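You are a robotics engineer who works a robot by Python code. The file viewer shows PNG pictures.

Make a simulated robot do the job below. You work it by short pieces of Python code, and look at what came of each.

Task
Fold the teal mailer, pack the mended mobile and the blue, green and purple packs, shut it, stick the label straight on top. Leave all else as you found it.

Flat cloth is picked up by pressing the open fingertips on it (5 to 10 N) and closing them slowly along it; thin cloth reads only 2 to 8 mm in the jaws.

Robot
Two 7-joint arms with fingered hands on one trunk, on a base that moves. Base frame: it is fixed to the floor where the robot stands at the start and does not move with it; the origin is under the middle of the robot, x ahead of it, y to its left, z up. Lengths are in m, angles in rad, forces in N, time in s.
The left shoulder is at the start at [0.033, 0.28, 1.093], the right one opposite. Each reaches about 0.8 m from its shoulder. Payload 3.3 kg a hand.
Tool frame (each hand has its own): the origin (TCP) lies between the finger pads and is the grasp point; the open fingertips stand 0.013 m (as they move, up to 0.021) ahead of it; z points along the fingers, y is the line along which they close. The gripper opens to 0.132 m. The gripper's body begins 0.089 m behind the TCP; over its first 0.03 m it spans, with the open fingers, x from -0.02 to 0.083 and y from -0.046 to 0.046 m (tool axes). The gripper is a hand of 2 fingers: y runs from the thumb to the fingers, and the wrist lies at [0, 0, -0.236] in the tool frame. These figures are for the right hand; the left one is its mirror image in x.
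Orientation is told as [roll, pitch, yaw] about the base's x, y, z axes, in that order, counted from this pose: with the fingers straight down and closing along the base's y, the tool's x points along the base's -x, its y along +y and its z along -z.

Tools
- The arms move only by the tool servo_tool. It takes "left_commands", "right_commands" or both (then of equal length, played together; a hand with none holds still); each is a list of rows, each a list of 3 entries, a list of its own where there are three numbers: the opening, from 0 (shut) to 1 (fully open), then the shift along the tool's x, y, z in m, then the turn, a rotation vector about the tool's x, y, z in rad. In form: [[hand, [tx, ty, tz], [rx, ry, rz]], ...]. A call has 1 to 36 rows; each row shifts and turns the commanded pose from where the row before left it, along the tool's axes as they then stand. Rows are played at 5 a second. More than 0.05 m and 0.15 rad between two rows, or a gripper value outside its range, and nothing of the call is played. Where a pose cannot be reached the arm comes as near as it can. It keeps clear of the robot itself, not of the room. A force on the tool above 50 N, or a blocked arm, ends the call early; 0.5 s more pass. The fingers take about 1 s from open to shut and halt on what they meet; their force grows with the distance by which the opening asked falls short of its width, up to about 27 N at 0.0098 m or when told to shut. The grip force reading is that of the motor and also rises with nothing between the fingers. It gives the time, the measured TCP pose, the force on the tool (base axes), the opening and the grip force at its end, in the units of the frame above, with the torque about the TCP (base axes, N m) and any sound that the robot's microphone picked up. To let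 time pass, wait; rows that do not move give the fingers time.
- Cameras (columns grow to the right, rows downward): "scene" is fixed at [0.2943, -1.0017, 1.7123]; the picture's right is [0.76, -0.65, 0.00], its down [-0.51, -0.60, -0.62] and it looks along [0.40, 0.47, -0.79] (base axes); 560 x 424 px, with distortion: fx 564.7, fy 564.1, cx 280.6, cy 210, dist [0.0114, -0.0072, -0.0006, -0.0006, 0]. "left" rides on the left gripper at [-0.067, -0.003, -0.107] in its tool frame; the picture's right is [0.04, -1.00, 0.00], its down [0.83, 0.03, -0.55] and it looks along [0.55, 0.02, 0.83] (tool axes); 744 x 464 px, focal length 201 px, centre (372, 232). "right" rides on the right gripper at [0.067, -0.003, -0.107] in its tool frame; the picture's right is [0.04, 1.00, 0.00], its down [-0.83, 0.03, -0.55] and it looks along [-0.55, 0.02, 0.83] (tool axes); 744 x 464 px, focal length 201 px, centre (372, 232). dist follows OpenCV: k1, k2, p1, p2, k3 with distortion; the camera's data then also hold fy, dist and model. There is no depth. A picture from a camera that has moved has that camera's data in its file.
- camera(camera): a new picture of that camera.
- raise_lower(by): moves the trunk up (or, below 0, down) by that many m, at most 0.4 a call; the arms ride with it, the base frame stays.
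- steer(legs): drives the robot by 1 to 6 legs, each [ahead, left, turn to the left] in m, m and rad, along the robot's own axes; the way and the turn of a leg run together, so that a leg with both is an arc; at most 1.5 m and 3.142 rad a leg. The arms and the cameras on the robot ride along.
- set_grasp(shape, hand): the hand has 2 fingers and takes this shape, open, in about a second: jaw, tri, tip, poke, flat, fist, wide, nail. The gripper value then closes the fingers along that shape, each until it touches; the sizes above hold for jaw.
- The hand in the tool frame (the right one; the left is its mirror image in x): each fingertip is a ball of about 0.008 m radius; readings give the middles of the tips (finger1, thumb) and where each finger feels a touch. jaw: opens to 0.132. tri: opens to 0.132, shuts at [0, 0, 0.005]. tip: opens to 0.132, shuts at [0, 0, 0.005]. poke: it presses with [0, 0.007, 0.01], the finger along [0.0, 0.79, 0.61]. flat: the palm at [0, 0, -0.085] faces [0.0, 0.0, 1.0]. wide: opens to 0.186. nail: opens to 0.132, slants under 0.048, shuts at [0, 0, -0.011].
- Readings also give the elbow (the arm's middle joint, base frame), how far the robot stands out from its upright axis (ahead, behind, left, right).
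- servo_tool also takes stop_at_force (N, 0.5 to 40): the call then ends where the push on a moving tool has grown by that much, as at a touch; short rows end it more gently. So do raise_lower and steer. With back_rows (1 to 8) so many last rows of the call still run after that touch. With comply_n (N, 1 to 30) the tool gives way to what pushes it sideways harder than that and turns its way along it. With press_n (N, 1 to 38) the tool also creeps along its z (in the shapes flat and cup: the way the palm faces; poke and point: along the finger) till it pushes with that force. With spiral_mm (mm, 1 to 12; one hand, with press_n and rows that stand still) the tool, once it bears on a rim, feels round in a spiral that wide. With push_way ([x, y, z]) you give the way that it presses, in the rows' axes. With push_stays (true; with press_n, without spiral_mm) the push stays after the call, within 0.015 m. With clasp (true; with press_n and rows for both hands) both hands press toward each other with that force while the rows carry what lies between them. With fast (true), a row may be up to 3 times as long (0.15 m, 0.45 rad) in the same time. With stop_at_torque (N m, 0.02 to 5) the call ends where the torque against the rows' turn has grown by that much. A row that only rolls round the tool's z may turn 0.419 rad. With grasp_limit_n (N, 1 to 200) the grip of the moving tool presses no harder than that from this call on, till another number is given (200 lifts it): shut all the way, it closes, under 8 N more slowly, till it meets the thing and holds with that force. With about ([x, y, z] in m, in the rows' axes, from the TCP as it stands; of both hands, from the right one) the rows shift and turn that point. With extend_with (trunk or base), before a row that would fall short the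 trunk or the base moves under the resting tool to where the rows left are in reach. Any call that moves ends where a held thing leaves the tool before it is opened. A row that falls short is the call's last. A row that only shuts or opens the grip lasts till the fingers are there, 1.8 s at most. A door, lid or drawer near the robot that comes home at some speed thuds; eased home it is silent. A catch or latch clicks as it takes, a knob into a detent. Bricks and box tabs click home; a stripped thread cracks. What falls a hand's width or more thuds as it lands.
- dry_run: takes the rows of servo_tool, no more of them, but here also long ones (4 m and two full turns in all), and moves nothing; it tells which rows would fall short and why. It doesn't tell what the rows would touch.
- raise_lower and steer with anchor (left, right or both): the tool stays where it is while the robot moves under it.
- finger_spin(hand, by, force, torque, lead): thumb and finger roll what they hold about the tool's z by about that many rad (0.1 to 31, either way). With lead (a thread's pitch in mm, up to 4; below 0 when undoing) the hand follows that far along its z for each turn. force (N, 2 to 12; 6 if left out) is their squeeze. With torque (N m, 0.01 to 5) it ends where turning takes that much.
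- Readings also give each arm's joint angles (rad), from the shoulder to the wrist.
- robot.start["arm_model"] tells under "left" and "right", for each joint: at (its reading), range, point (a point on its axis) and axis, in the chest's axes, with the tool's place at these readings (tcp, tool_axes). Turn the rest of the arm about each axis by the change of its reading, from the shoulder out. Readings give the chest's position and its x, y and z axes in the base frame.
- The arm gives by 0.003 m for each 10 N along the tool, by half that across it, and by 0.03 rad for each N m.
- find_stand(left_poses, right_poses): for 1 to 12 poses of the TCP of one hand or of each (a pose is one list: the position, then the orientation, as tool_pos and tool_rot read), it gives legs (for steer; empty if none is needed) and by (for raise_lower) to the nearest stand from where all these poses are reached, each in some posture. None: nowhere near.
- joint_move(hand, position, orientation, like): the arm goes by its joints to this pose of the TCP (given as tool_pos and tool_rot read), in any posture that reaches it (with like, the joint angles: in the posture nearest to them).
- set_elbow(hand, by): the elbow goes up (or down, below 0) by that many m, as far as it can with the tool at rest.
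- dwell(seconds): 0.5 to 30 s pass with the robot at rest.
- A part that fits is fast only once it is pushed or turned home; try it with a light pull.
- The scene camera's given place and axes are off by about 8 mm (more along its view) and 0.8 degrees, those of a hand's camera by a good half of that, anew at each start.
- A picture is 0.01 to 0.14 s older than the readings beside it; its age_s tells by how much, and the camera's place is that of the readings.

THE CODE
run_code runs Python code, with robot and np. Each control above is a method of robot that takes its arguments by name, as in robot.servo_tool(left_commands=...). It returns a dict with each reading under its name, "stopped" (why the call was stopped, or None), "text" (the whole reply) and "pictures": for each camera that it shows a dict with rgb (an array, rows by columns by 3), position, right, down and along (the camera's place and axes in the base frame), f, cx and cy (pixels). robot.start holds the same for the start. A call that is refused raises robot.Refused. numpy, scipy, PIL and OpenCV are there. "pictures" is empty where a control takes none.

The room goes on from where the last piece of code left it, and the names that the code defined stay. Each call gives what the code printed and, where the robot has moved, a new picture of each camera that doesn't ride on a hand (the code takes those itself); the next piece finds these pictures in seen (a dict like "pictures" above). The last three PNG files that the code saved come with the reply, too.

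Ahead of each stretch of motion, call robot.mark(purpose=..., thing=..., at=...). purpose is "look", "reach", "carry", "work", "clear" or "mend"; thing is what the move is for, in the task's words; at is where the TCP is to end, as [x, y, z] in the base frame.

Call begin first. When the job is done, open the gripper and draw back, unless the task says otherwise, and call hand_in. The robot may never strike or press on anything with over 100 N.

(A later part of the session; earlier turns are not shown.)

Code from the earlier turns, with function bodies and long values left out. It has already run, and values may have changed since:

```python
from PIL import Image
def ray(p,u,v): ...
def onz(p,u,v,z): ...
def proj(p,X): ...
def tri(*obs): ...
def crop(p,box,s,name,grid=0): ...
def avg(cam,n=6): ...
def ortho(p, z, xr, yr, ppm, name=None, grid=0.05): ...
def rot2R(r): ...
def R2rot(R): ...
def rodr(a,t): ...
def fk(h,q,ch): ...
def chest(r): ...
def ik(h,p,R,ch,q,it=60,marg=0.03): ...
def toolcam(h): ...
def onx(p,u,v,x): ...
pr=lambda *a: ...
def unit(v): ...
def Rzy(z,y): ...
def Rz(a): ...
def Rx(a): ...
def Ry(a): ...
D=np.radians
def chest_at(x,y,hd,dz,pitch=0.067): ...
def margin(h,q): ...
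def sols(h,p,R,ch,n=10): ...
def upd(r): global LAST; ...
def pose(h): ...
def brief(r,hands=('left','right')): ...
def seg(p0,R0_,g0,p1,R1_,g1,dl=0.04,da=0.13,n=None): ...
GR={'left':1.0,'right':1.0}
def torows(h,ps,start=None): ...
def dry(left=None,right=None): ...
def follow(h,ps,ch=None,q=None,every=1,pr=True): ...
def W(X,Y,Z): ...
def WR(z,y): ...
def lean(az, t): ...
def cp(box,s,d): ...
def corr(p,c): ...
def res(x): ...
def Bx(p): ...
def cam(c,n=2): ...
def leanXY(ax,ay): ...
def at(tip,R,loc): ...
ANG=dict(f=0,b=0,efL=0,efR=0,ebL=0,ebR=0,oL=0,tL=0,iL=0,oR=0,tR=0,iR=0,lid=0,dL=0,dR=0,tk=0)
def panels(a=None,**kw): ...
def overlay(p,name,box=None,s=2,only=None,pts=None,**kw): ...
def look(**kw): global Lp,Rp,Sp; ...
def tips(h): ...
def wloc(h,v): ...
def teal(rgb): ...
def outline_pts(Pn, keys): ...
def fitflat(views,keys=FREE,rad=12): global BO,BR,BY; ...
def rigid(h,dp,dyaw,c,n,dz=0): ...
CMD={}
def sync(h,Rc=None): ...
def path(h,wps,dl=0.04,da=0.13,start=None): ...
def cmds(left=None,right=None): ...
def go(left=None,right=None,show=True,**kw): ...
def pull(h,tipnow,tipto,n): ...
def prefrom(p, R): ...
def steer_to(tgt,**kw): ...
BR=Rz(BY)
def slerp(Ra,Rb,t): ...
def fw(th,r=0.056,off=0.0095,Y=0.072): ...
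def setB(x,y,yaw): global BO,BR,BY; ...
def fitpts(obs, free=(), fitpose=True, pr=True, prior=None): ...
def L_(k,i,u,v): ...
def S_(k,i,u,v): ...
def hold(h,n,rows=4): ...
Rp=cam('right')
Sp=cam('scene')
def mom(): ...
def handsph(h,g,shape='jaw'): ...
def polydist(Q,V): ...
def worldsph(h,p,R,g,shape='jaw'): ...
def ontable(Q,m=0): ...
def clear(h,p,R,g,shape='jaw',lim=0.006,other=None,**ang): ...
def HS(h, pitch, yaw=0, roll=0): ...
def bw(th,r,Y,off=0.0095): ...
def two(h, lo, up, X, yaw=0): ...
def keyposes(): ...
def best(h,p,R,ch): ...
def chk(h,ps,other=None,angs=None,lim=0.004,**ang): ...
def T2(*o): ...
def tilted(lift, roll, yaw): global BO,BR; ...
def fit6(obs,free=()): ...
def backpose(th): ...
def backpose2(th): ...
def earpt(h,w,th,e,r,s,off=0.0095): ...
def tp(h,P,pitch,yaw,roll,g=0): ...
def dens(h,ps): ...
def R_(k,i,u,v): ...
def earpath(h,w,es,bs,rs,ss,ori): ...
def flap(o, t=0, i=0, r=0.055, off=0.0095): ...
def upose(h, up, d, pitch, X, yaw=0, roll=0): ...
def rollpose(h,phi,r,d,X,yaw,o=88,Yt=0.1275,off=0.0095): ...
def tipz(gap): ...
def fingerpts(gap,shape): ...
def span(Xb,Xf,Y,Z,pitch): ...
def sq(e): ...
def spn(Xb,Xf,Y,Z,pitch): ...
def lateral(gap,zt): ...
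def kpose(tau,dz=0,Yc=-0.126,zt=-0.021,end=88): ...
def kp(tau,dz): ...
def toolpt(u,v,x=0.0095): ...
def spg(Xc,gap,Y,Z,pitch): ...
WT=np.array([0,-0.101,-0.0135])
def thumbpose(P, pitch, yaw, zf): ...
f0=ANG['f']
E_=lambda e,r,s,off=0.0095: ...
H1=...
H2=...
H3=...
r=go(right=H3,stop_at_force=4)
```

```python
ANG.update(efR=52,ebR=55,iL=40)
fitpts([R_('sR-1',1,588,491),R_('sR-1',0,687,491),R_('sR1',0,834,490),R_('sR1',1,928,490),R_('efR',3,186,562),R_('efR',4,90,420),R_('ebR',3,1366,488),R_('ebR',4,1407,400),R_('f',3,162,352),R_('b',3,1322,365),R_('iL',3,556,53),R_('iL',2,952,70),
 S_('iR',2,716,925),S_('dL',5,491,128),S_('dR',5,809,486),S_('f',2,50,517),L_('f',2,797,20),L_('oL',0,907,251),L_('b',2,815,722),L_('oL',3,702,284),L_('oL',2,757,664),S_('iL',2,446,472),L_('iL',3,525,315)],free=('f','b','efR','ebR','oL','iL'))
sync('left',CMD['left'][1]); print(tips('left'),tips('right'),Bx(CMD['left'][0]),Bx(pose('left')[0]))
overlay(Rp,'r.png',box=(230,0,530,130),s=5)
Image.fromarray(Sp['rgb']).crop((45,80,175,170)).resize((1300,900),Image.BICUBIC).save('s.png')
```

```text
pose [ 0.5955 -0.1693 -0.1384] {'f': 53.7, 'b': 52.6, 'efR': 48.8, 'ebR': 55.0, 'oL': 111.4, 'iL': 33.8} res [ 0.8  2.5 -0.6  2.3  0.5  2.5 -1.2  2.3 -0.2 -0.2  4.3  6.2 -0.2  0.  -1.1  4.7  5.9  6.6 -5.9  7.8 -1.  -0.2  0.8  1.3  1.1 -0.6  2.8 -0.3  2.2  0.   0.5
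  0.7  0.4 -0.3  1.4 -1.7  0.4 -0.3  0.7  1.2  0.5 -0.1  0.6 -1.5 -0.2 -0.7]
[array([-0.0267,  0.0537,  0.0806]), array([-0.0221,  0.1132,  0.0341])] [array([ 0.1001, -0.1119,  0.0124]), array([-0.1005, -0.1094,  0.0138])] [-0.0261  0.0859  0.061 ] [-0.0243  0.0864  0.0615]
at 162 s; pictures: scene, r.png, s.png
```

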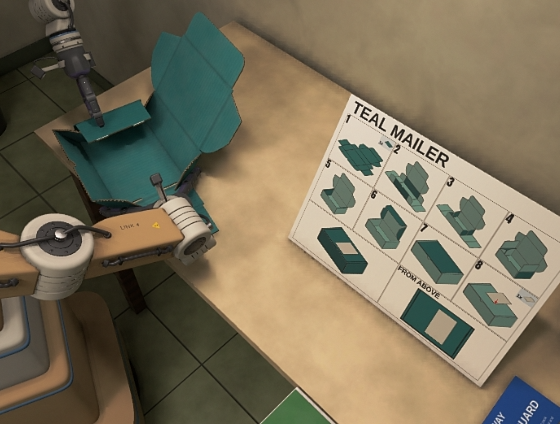

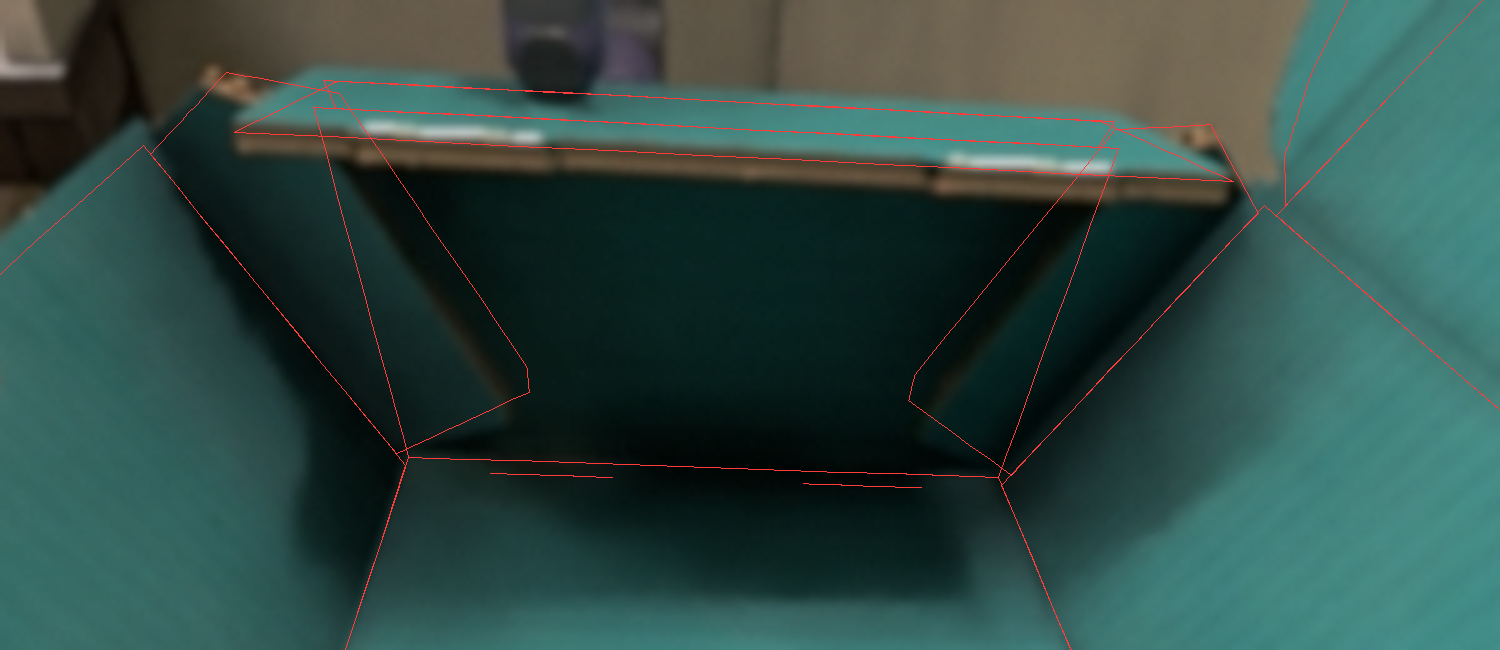

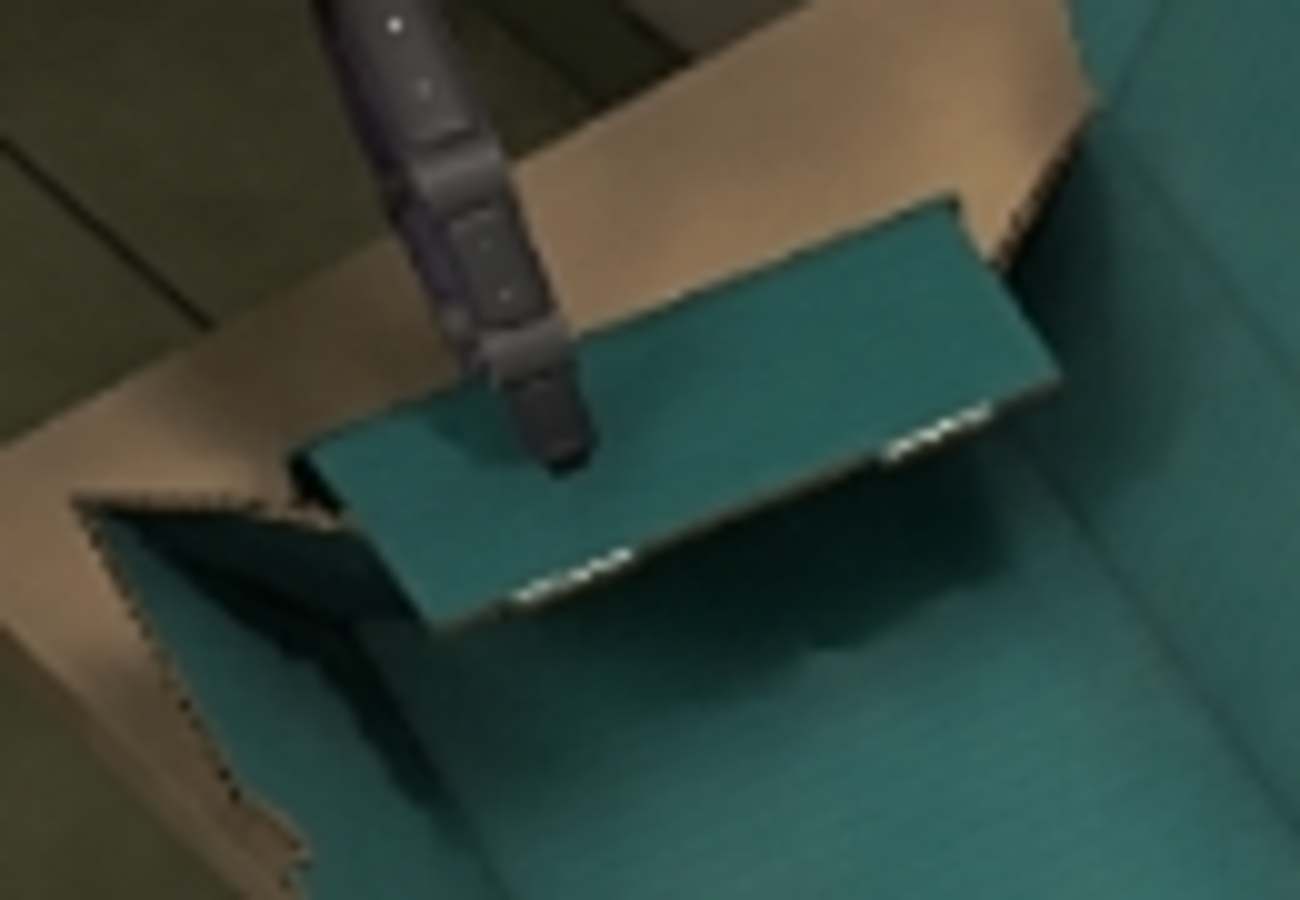

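```python
def lt(up,lo,X=-0.026,h='left'):
    v=np.array(up)-np.array(lo); pitch=np.degrees(np.arctan2(-v[0],v[1])); return upose(h,up,0.076,pitch,X,1.0)
L=[lt((0.058,0.087),(0.1145,0.036)),lt((0.064,0.094),(0.116,0.0385)),lt((0.069,0.099),(0.117,0.04)),lt((0.073,0.103),(0.118,0.042))]
L=[(p,R,GR['left']) for p,R,g in L]
p,R=CMD['right']; Rr_=[(p+BR@[0,d,0],R,1.0) for d in (0.001,0.002,0.003,0.004)]
robot.mark(purpose='work',thing='teal mailer front and back walls',at=Rr_[-1][0].round(3).tolist())
r=go(left=L,right=Rr_)
look(oL=104,tL=25,iL=25,efL=130,ebL=130)
```

```text
t 163.2 stopped: None
  left [0.5837, -0.0658, 0.8974] [0.932, -0.002, 3.02] F [-0.3, 1.9, 0.4] gap 0.0579 g 0.0 q [ 1.26  1.12 -1.56  1.85 -0.6   0.37  0.95]
  right [0.5837, -0.2616, 0.8311] [0.007, 1.195, -1.735] F [0.0, -0.6, -0.9] gap 0.1851 g 0.1 q [ 1.15  0.08 -1.5   0.44 -0.9   0.96  1.85]
  > left_touch: [[0.0002, 0.0368, 0.0149], [0.0, -0.0345, 0.0116]]
  > right_touch: [[0.0057, 0.0585, -0.0499], -]
  > left joints allow a turn about the tool's z of: [4.014, -2.094]
  > right joints allow a turn about the tool's z of: [1.222, -6.283]
  err left [ 0.0007  0.0012 -0.0001] 0.004 tips [array([-0.0255,  0.0758,  0.1014]), array([-0.0263,  0.1204,  0.0418])]
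  err right [0.0031 0.0008 0.0001] 0.015 tips [array([ 0.1068, -0.1118,  0.0151]), array([-0.1   , -0.1041,  0.0142])]
at 163 s; pictures: scene, l.png, r.png, s.png
```

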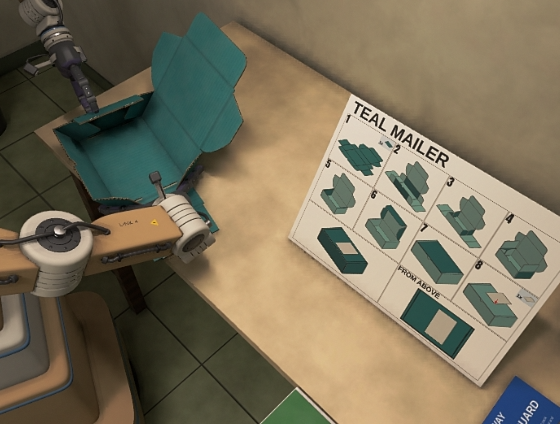

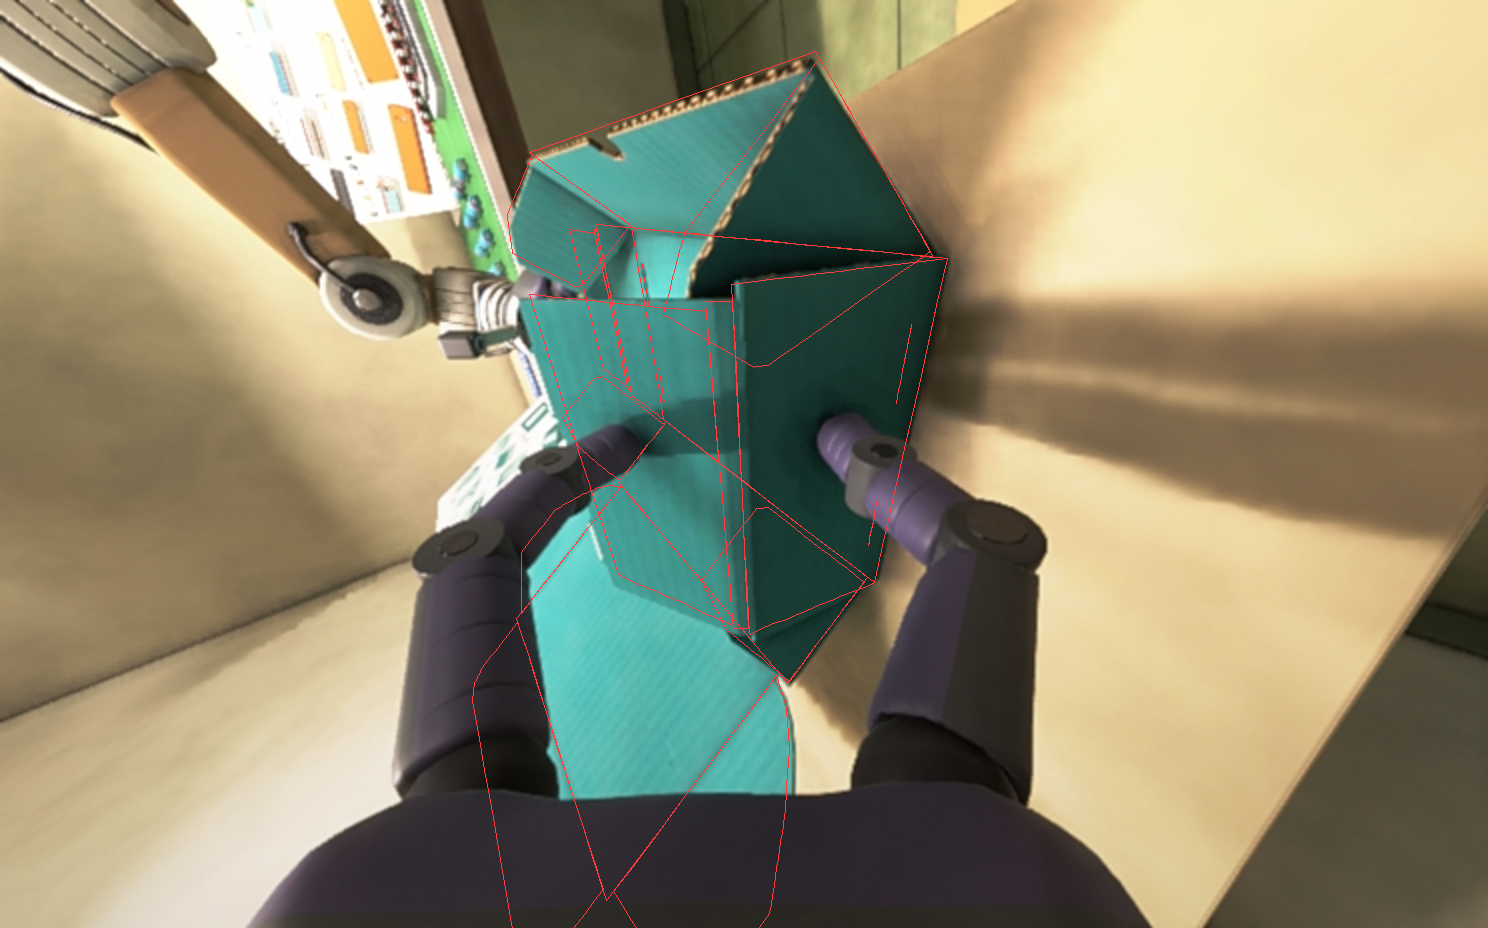

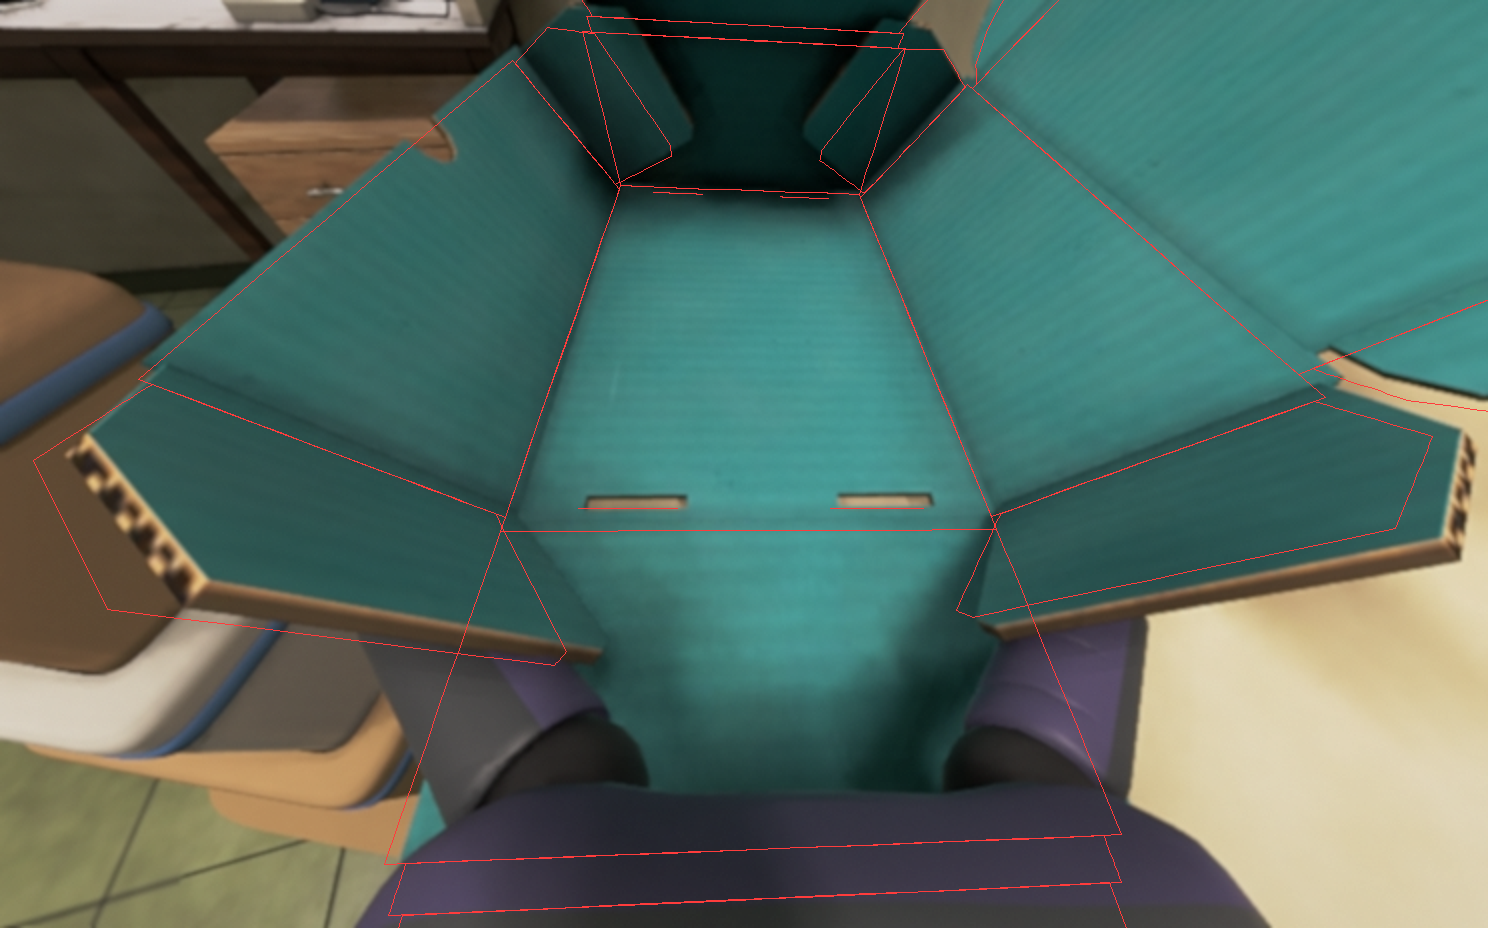

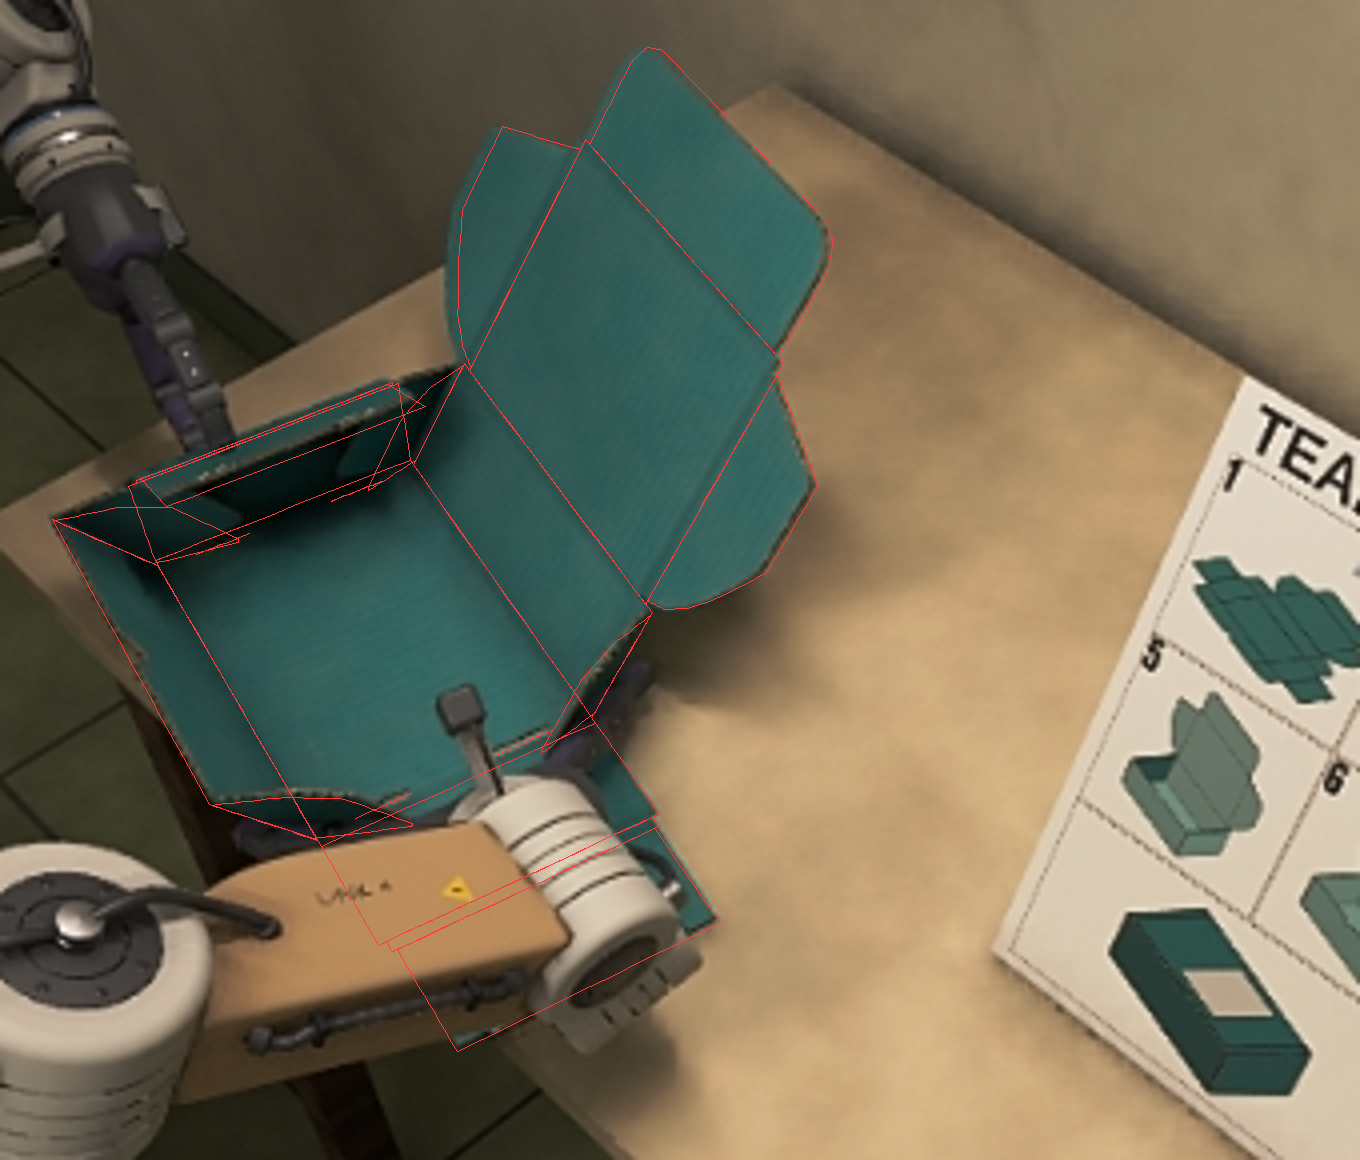

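```python
p,R=CMD['right']; Rn=HS('right',22,-0.8,90)
seq=[(0.0025,0.4,1.0),(0.005,0.8,1.0),(0.007,1,0.97),(0.007,1,0.935),(0.006,1,0.9),(0.005,1,0.865),(0.004,1,0.83),(0.003,1,0.795),(0.003,1,0.76),(0.003,1,0.76),(0.003,1,0.76)]
Rr_=[(p+BR@[-0.002*f_,d,0],slerp(R,Rn,f_),g) for d,f_,g in seq]
r=go(right=Rr_,grasp_limit_n=14); brief(r,('left',)); print(r['right_fingertips'])
look(oL=100,tL=28,iL=28,efL=95,ebL=95,f=88,b=88,efR=42,ebR=42)
```

```text
t 166.4 stopped: None
  right [0.5794, -0.261, 0.8323] [-0.008, 1.193, -1.71] F [-0.7, -5.8, 0.1] gap 0.1672 g 14.1 q [ 1.17  0.05 -1.62  0.41 -0.82  1.06  1.92]
  > left_mean force: [0.2, 5.65, 0.94]
  > left_touch: [[-0.0025, 0.0392, 0.014], [-0.0016, -0.037, 0.0114]]
  > right_mean force: [-0.65, -5.54, 0.28]
  > right_touch: [[0.0017, 0.0826, -0.017], [0.0027, -0.0832, -0.0151]]
  > right joints allow a turn about the tool's z of: [1.047, -6.283]
  err right [ 0.0004 -0.0018  0.0013] 0.01 tips [array([ 0.0869, -0.0971,  0.011 ]), array([-0.0932, -0.0995,  0.0127])]
t 166.4 stopped: None
  left [0.5835, -0.0642, 0.8965] [0.925, -0.004, 3.022] F [-0.2, 6.0, 1.0] gap 0.06 g 0.1 q [ 1.27  1.12 -1.56  1.85 -0.61  0.37  0.95]
  > left_mean force: [0.2, 5.65, 0.94]
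  > left_touch: [[-0.0025, 0.0392, 0.014], [-0.0016, -0.037, 0.0114]]
  > right_mean force: [-0.65, -5.54, 0.28]
  > right_touch: [[0.0017, 0.0826, -0.017], [0.0027, -0.0832, -0.0151]]
  > right joints allow a turn about the tool's z of: [1.047, -6.283]
[[-0.0007, 0.0902, -0.0047], [-0.0001, -0.09, -0.0063]]
at 166 s; pictures: scene, l.png, r.png, s.png
```

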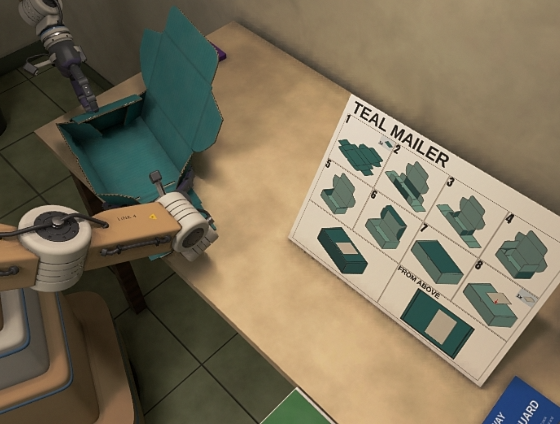

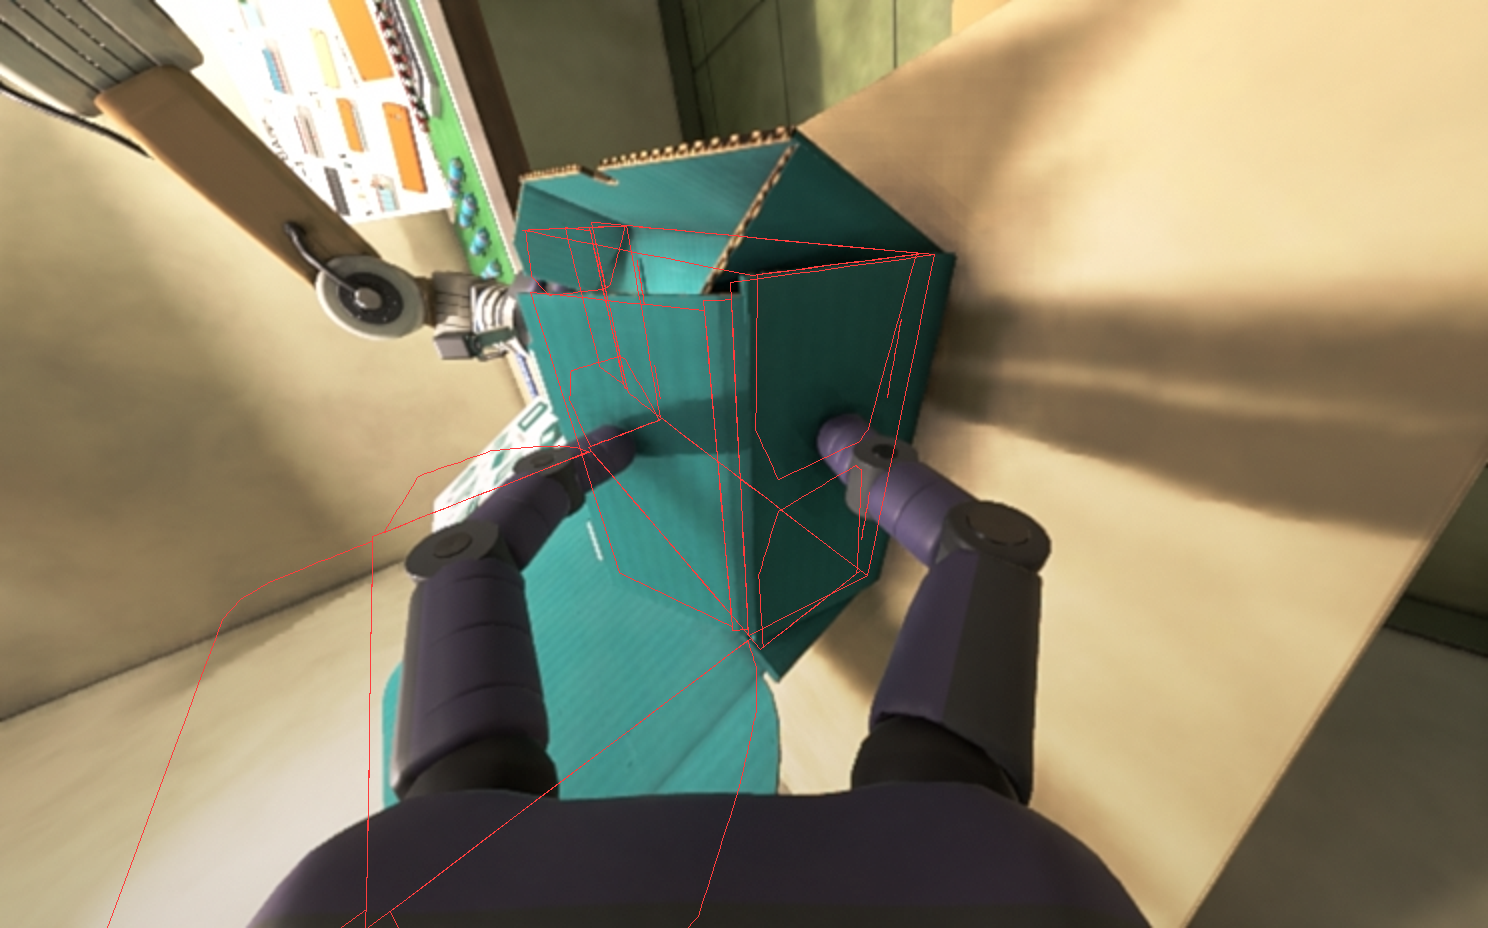

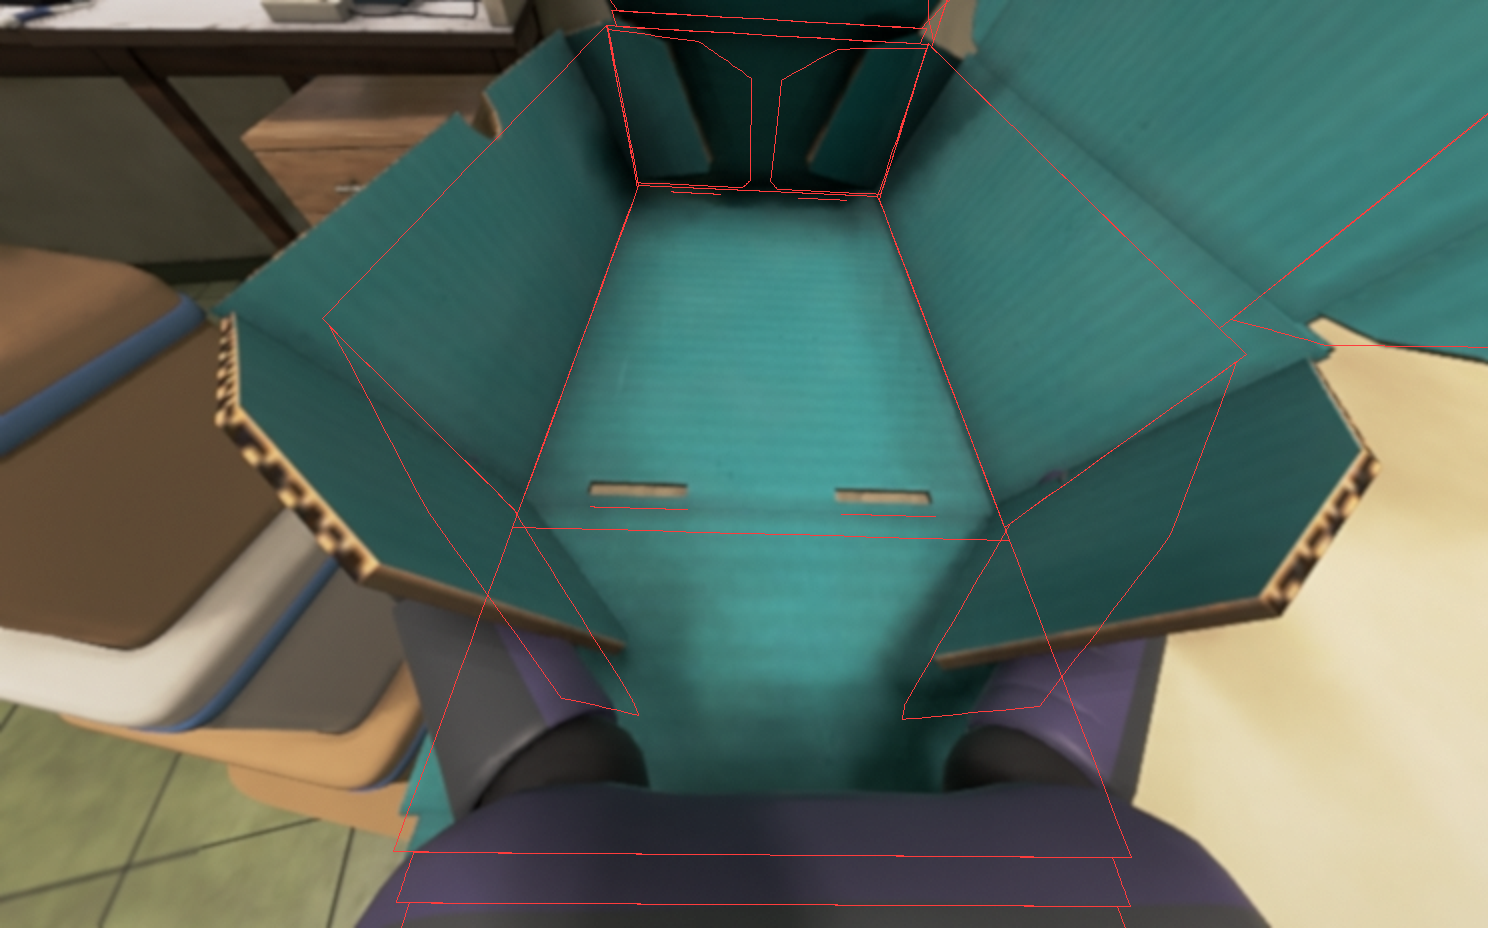

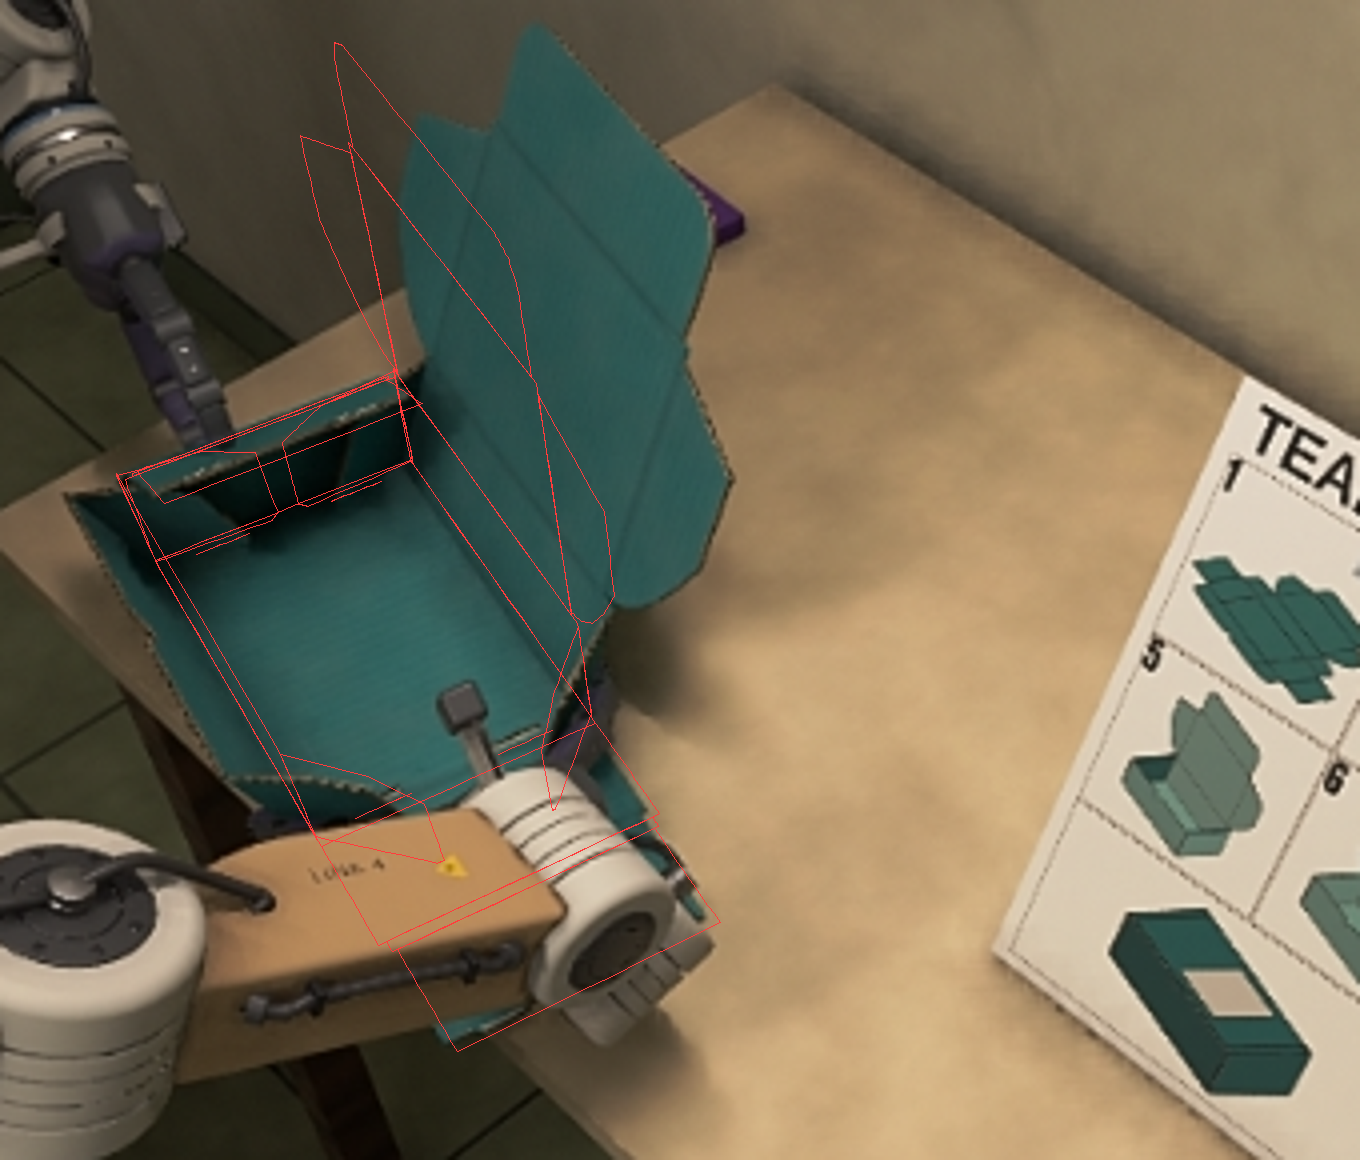

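```python
ANG.update(f=70,b=70,oL=106,tL=24,iL=24,efL=120,ebL=120,efR=48,ebR=45)
fitpts([R_('sR-1',1,590,489),R_('sR-1',0,687,491),R_('sR1',0,835,495),R_('sR1',1,930,497),R_('efR',3,378,565),R_('efR',4,240,410),R_('ebR',3,1265,597),R_('ebR',4,1360,450),R_('f',3,210,314),R_('b',3,1333,350),R_('efL',2,712,158),R_('ebL',2,808,160),R_('f',2,560,32),
 S_('iR',2,708,922),S_('dL',5,420,117),S_('dR',5,733,478),S_('f',2,66,494),L_('f',2,795,129),L_('oL',0,955,256),L_('b',2,778,681),L_('oL',3,743,277),L_('iL',3,518,293)],free=('f','b','efR','ebR','oL','iL','efL','ebL'))
print(tips('left'),tips('right'))
```

```text
pose [ 0.5952 -0.1626 -0.1361] {'f': 66.9, 'b': 64.9, 'efR': 47.8, 'ebR': 46.0, 'oL': 101.6, 'iL': 25.5, 'efL': 124.9, 'ebL': 124.3} res [ 0.9 -0.2 -0.2  0.1  0.4  0.2 -1.2  0.5 -0.6 -0.7  0.8  2.1 -0.2  0.  -0.7  3.6  7.3  1.4 -9.3  6.  -0.1 -0.1  1.8 -1.1 -0.5  1.8  1.1 -2.1  2.1 -1.7  2.2
 -1.5  0.1 -0.3 -1.5 -0.2  0.3 -2.4  1.3  0.1 -0.4  0.8  0.1  0.4]
[array([-0.024 ,  0.0691,  0.1028]), array([-0.0251,  0.1161,  0.0401])] [array([ 0.0879, -0.1039,  0.011 ]), array([-0.0923, -0.1059,  0.0127])]
at 166 s; pictures: none, as the robot has not moved
```

```python
L=[lt((0.071,0.105),(0.119,0.046),-0.023),lt((0.074,0.107),(0.122,0.048),-0.021),lt((0.077,0.109),(0.125,0.05),-0.019),lt((0.079,0.110),(0.128,0.052),-0.017)]
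L=[(p,R,GR['left']) for p,R,g in L]
p,R=CMD['right']; Rr_=[(p,R,g) for g in (0.76,0.76,0.76,0.74,0.72,0.72,0.72,0.72)]
r=go(left=L,right=Rr_,grasp_limit_n=24); print(r['right_fingertips'])
look(oL=90,tL=28,iL=28,efL=92,ebL=92,f=88,b=88,efR=42,ebR=42)
```

```text
t 168.5 stopped: None
  left [0.5933, -0.0533, 0.9051] [0.867, -0.002, 3.022] F [0.0, 3.0, 0.1] gap 0.06 g 0.1 q [ 1.34  1.12 -1.55  1.83 -0.7   0.38  0.96]
  right [0.5811, -0.2624, 0.8345] [-0.004, 1.194, -1.709] F [-0.6, -6.0, 8.4] gap 0.1461 g 24.0 q [ 1.18  0.05 -1.61  0.41 -0.83  1.05  1.92]
  > left_mean force: [-0.1, 2.38, -0.5]
  > left_touch: [[-0.0051, 0.0382, 0.0143], [0.0006, -0.0337, 0.0101]]
  > right_mean force: [-0.85, -5.8, 8.27]
  > right_touch: [[-0.0002, 0.0764, -0.0109], [-0.0005, -0.0748, -0.007]]
  > left joints allow a turn about the tool's z of: [4.014, -2.094]
  > right joints allow a turn about the tool's z of: [1.047, -6.283]
  err left [ 0.0008  0.0006 -0.0012] 0.003 tips [array([-0.0158,  0.0796,  0.1098]), array([-0.0173,  0.1297,  0.0511])]
  err right [ 0.0021 -0.0032  0.0035] 0.012 tips [array([ 0.0799, -0.0996,  0.0124]), array([-0.0806, -0.0998,  0.0117])]
[[0.0005, 0.0804, 0.001], [-0.0003, -0.0801, 0.0014]]
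at 169 s; pictures: scene, l.png, r.png, s.png
```

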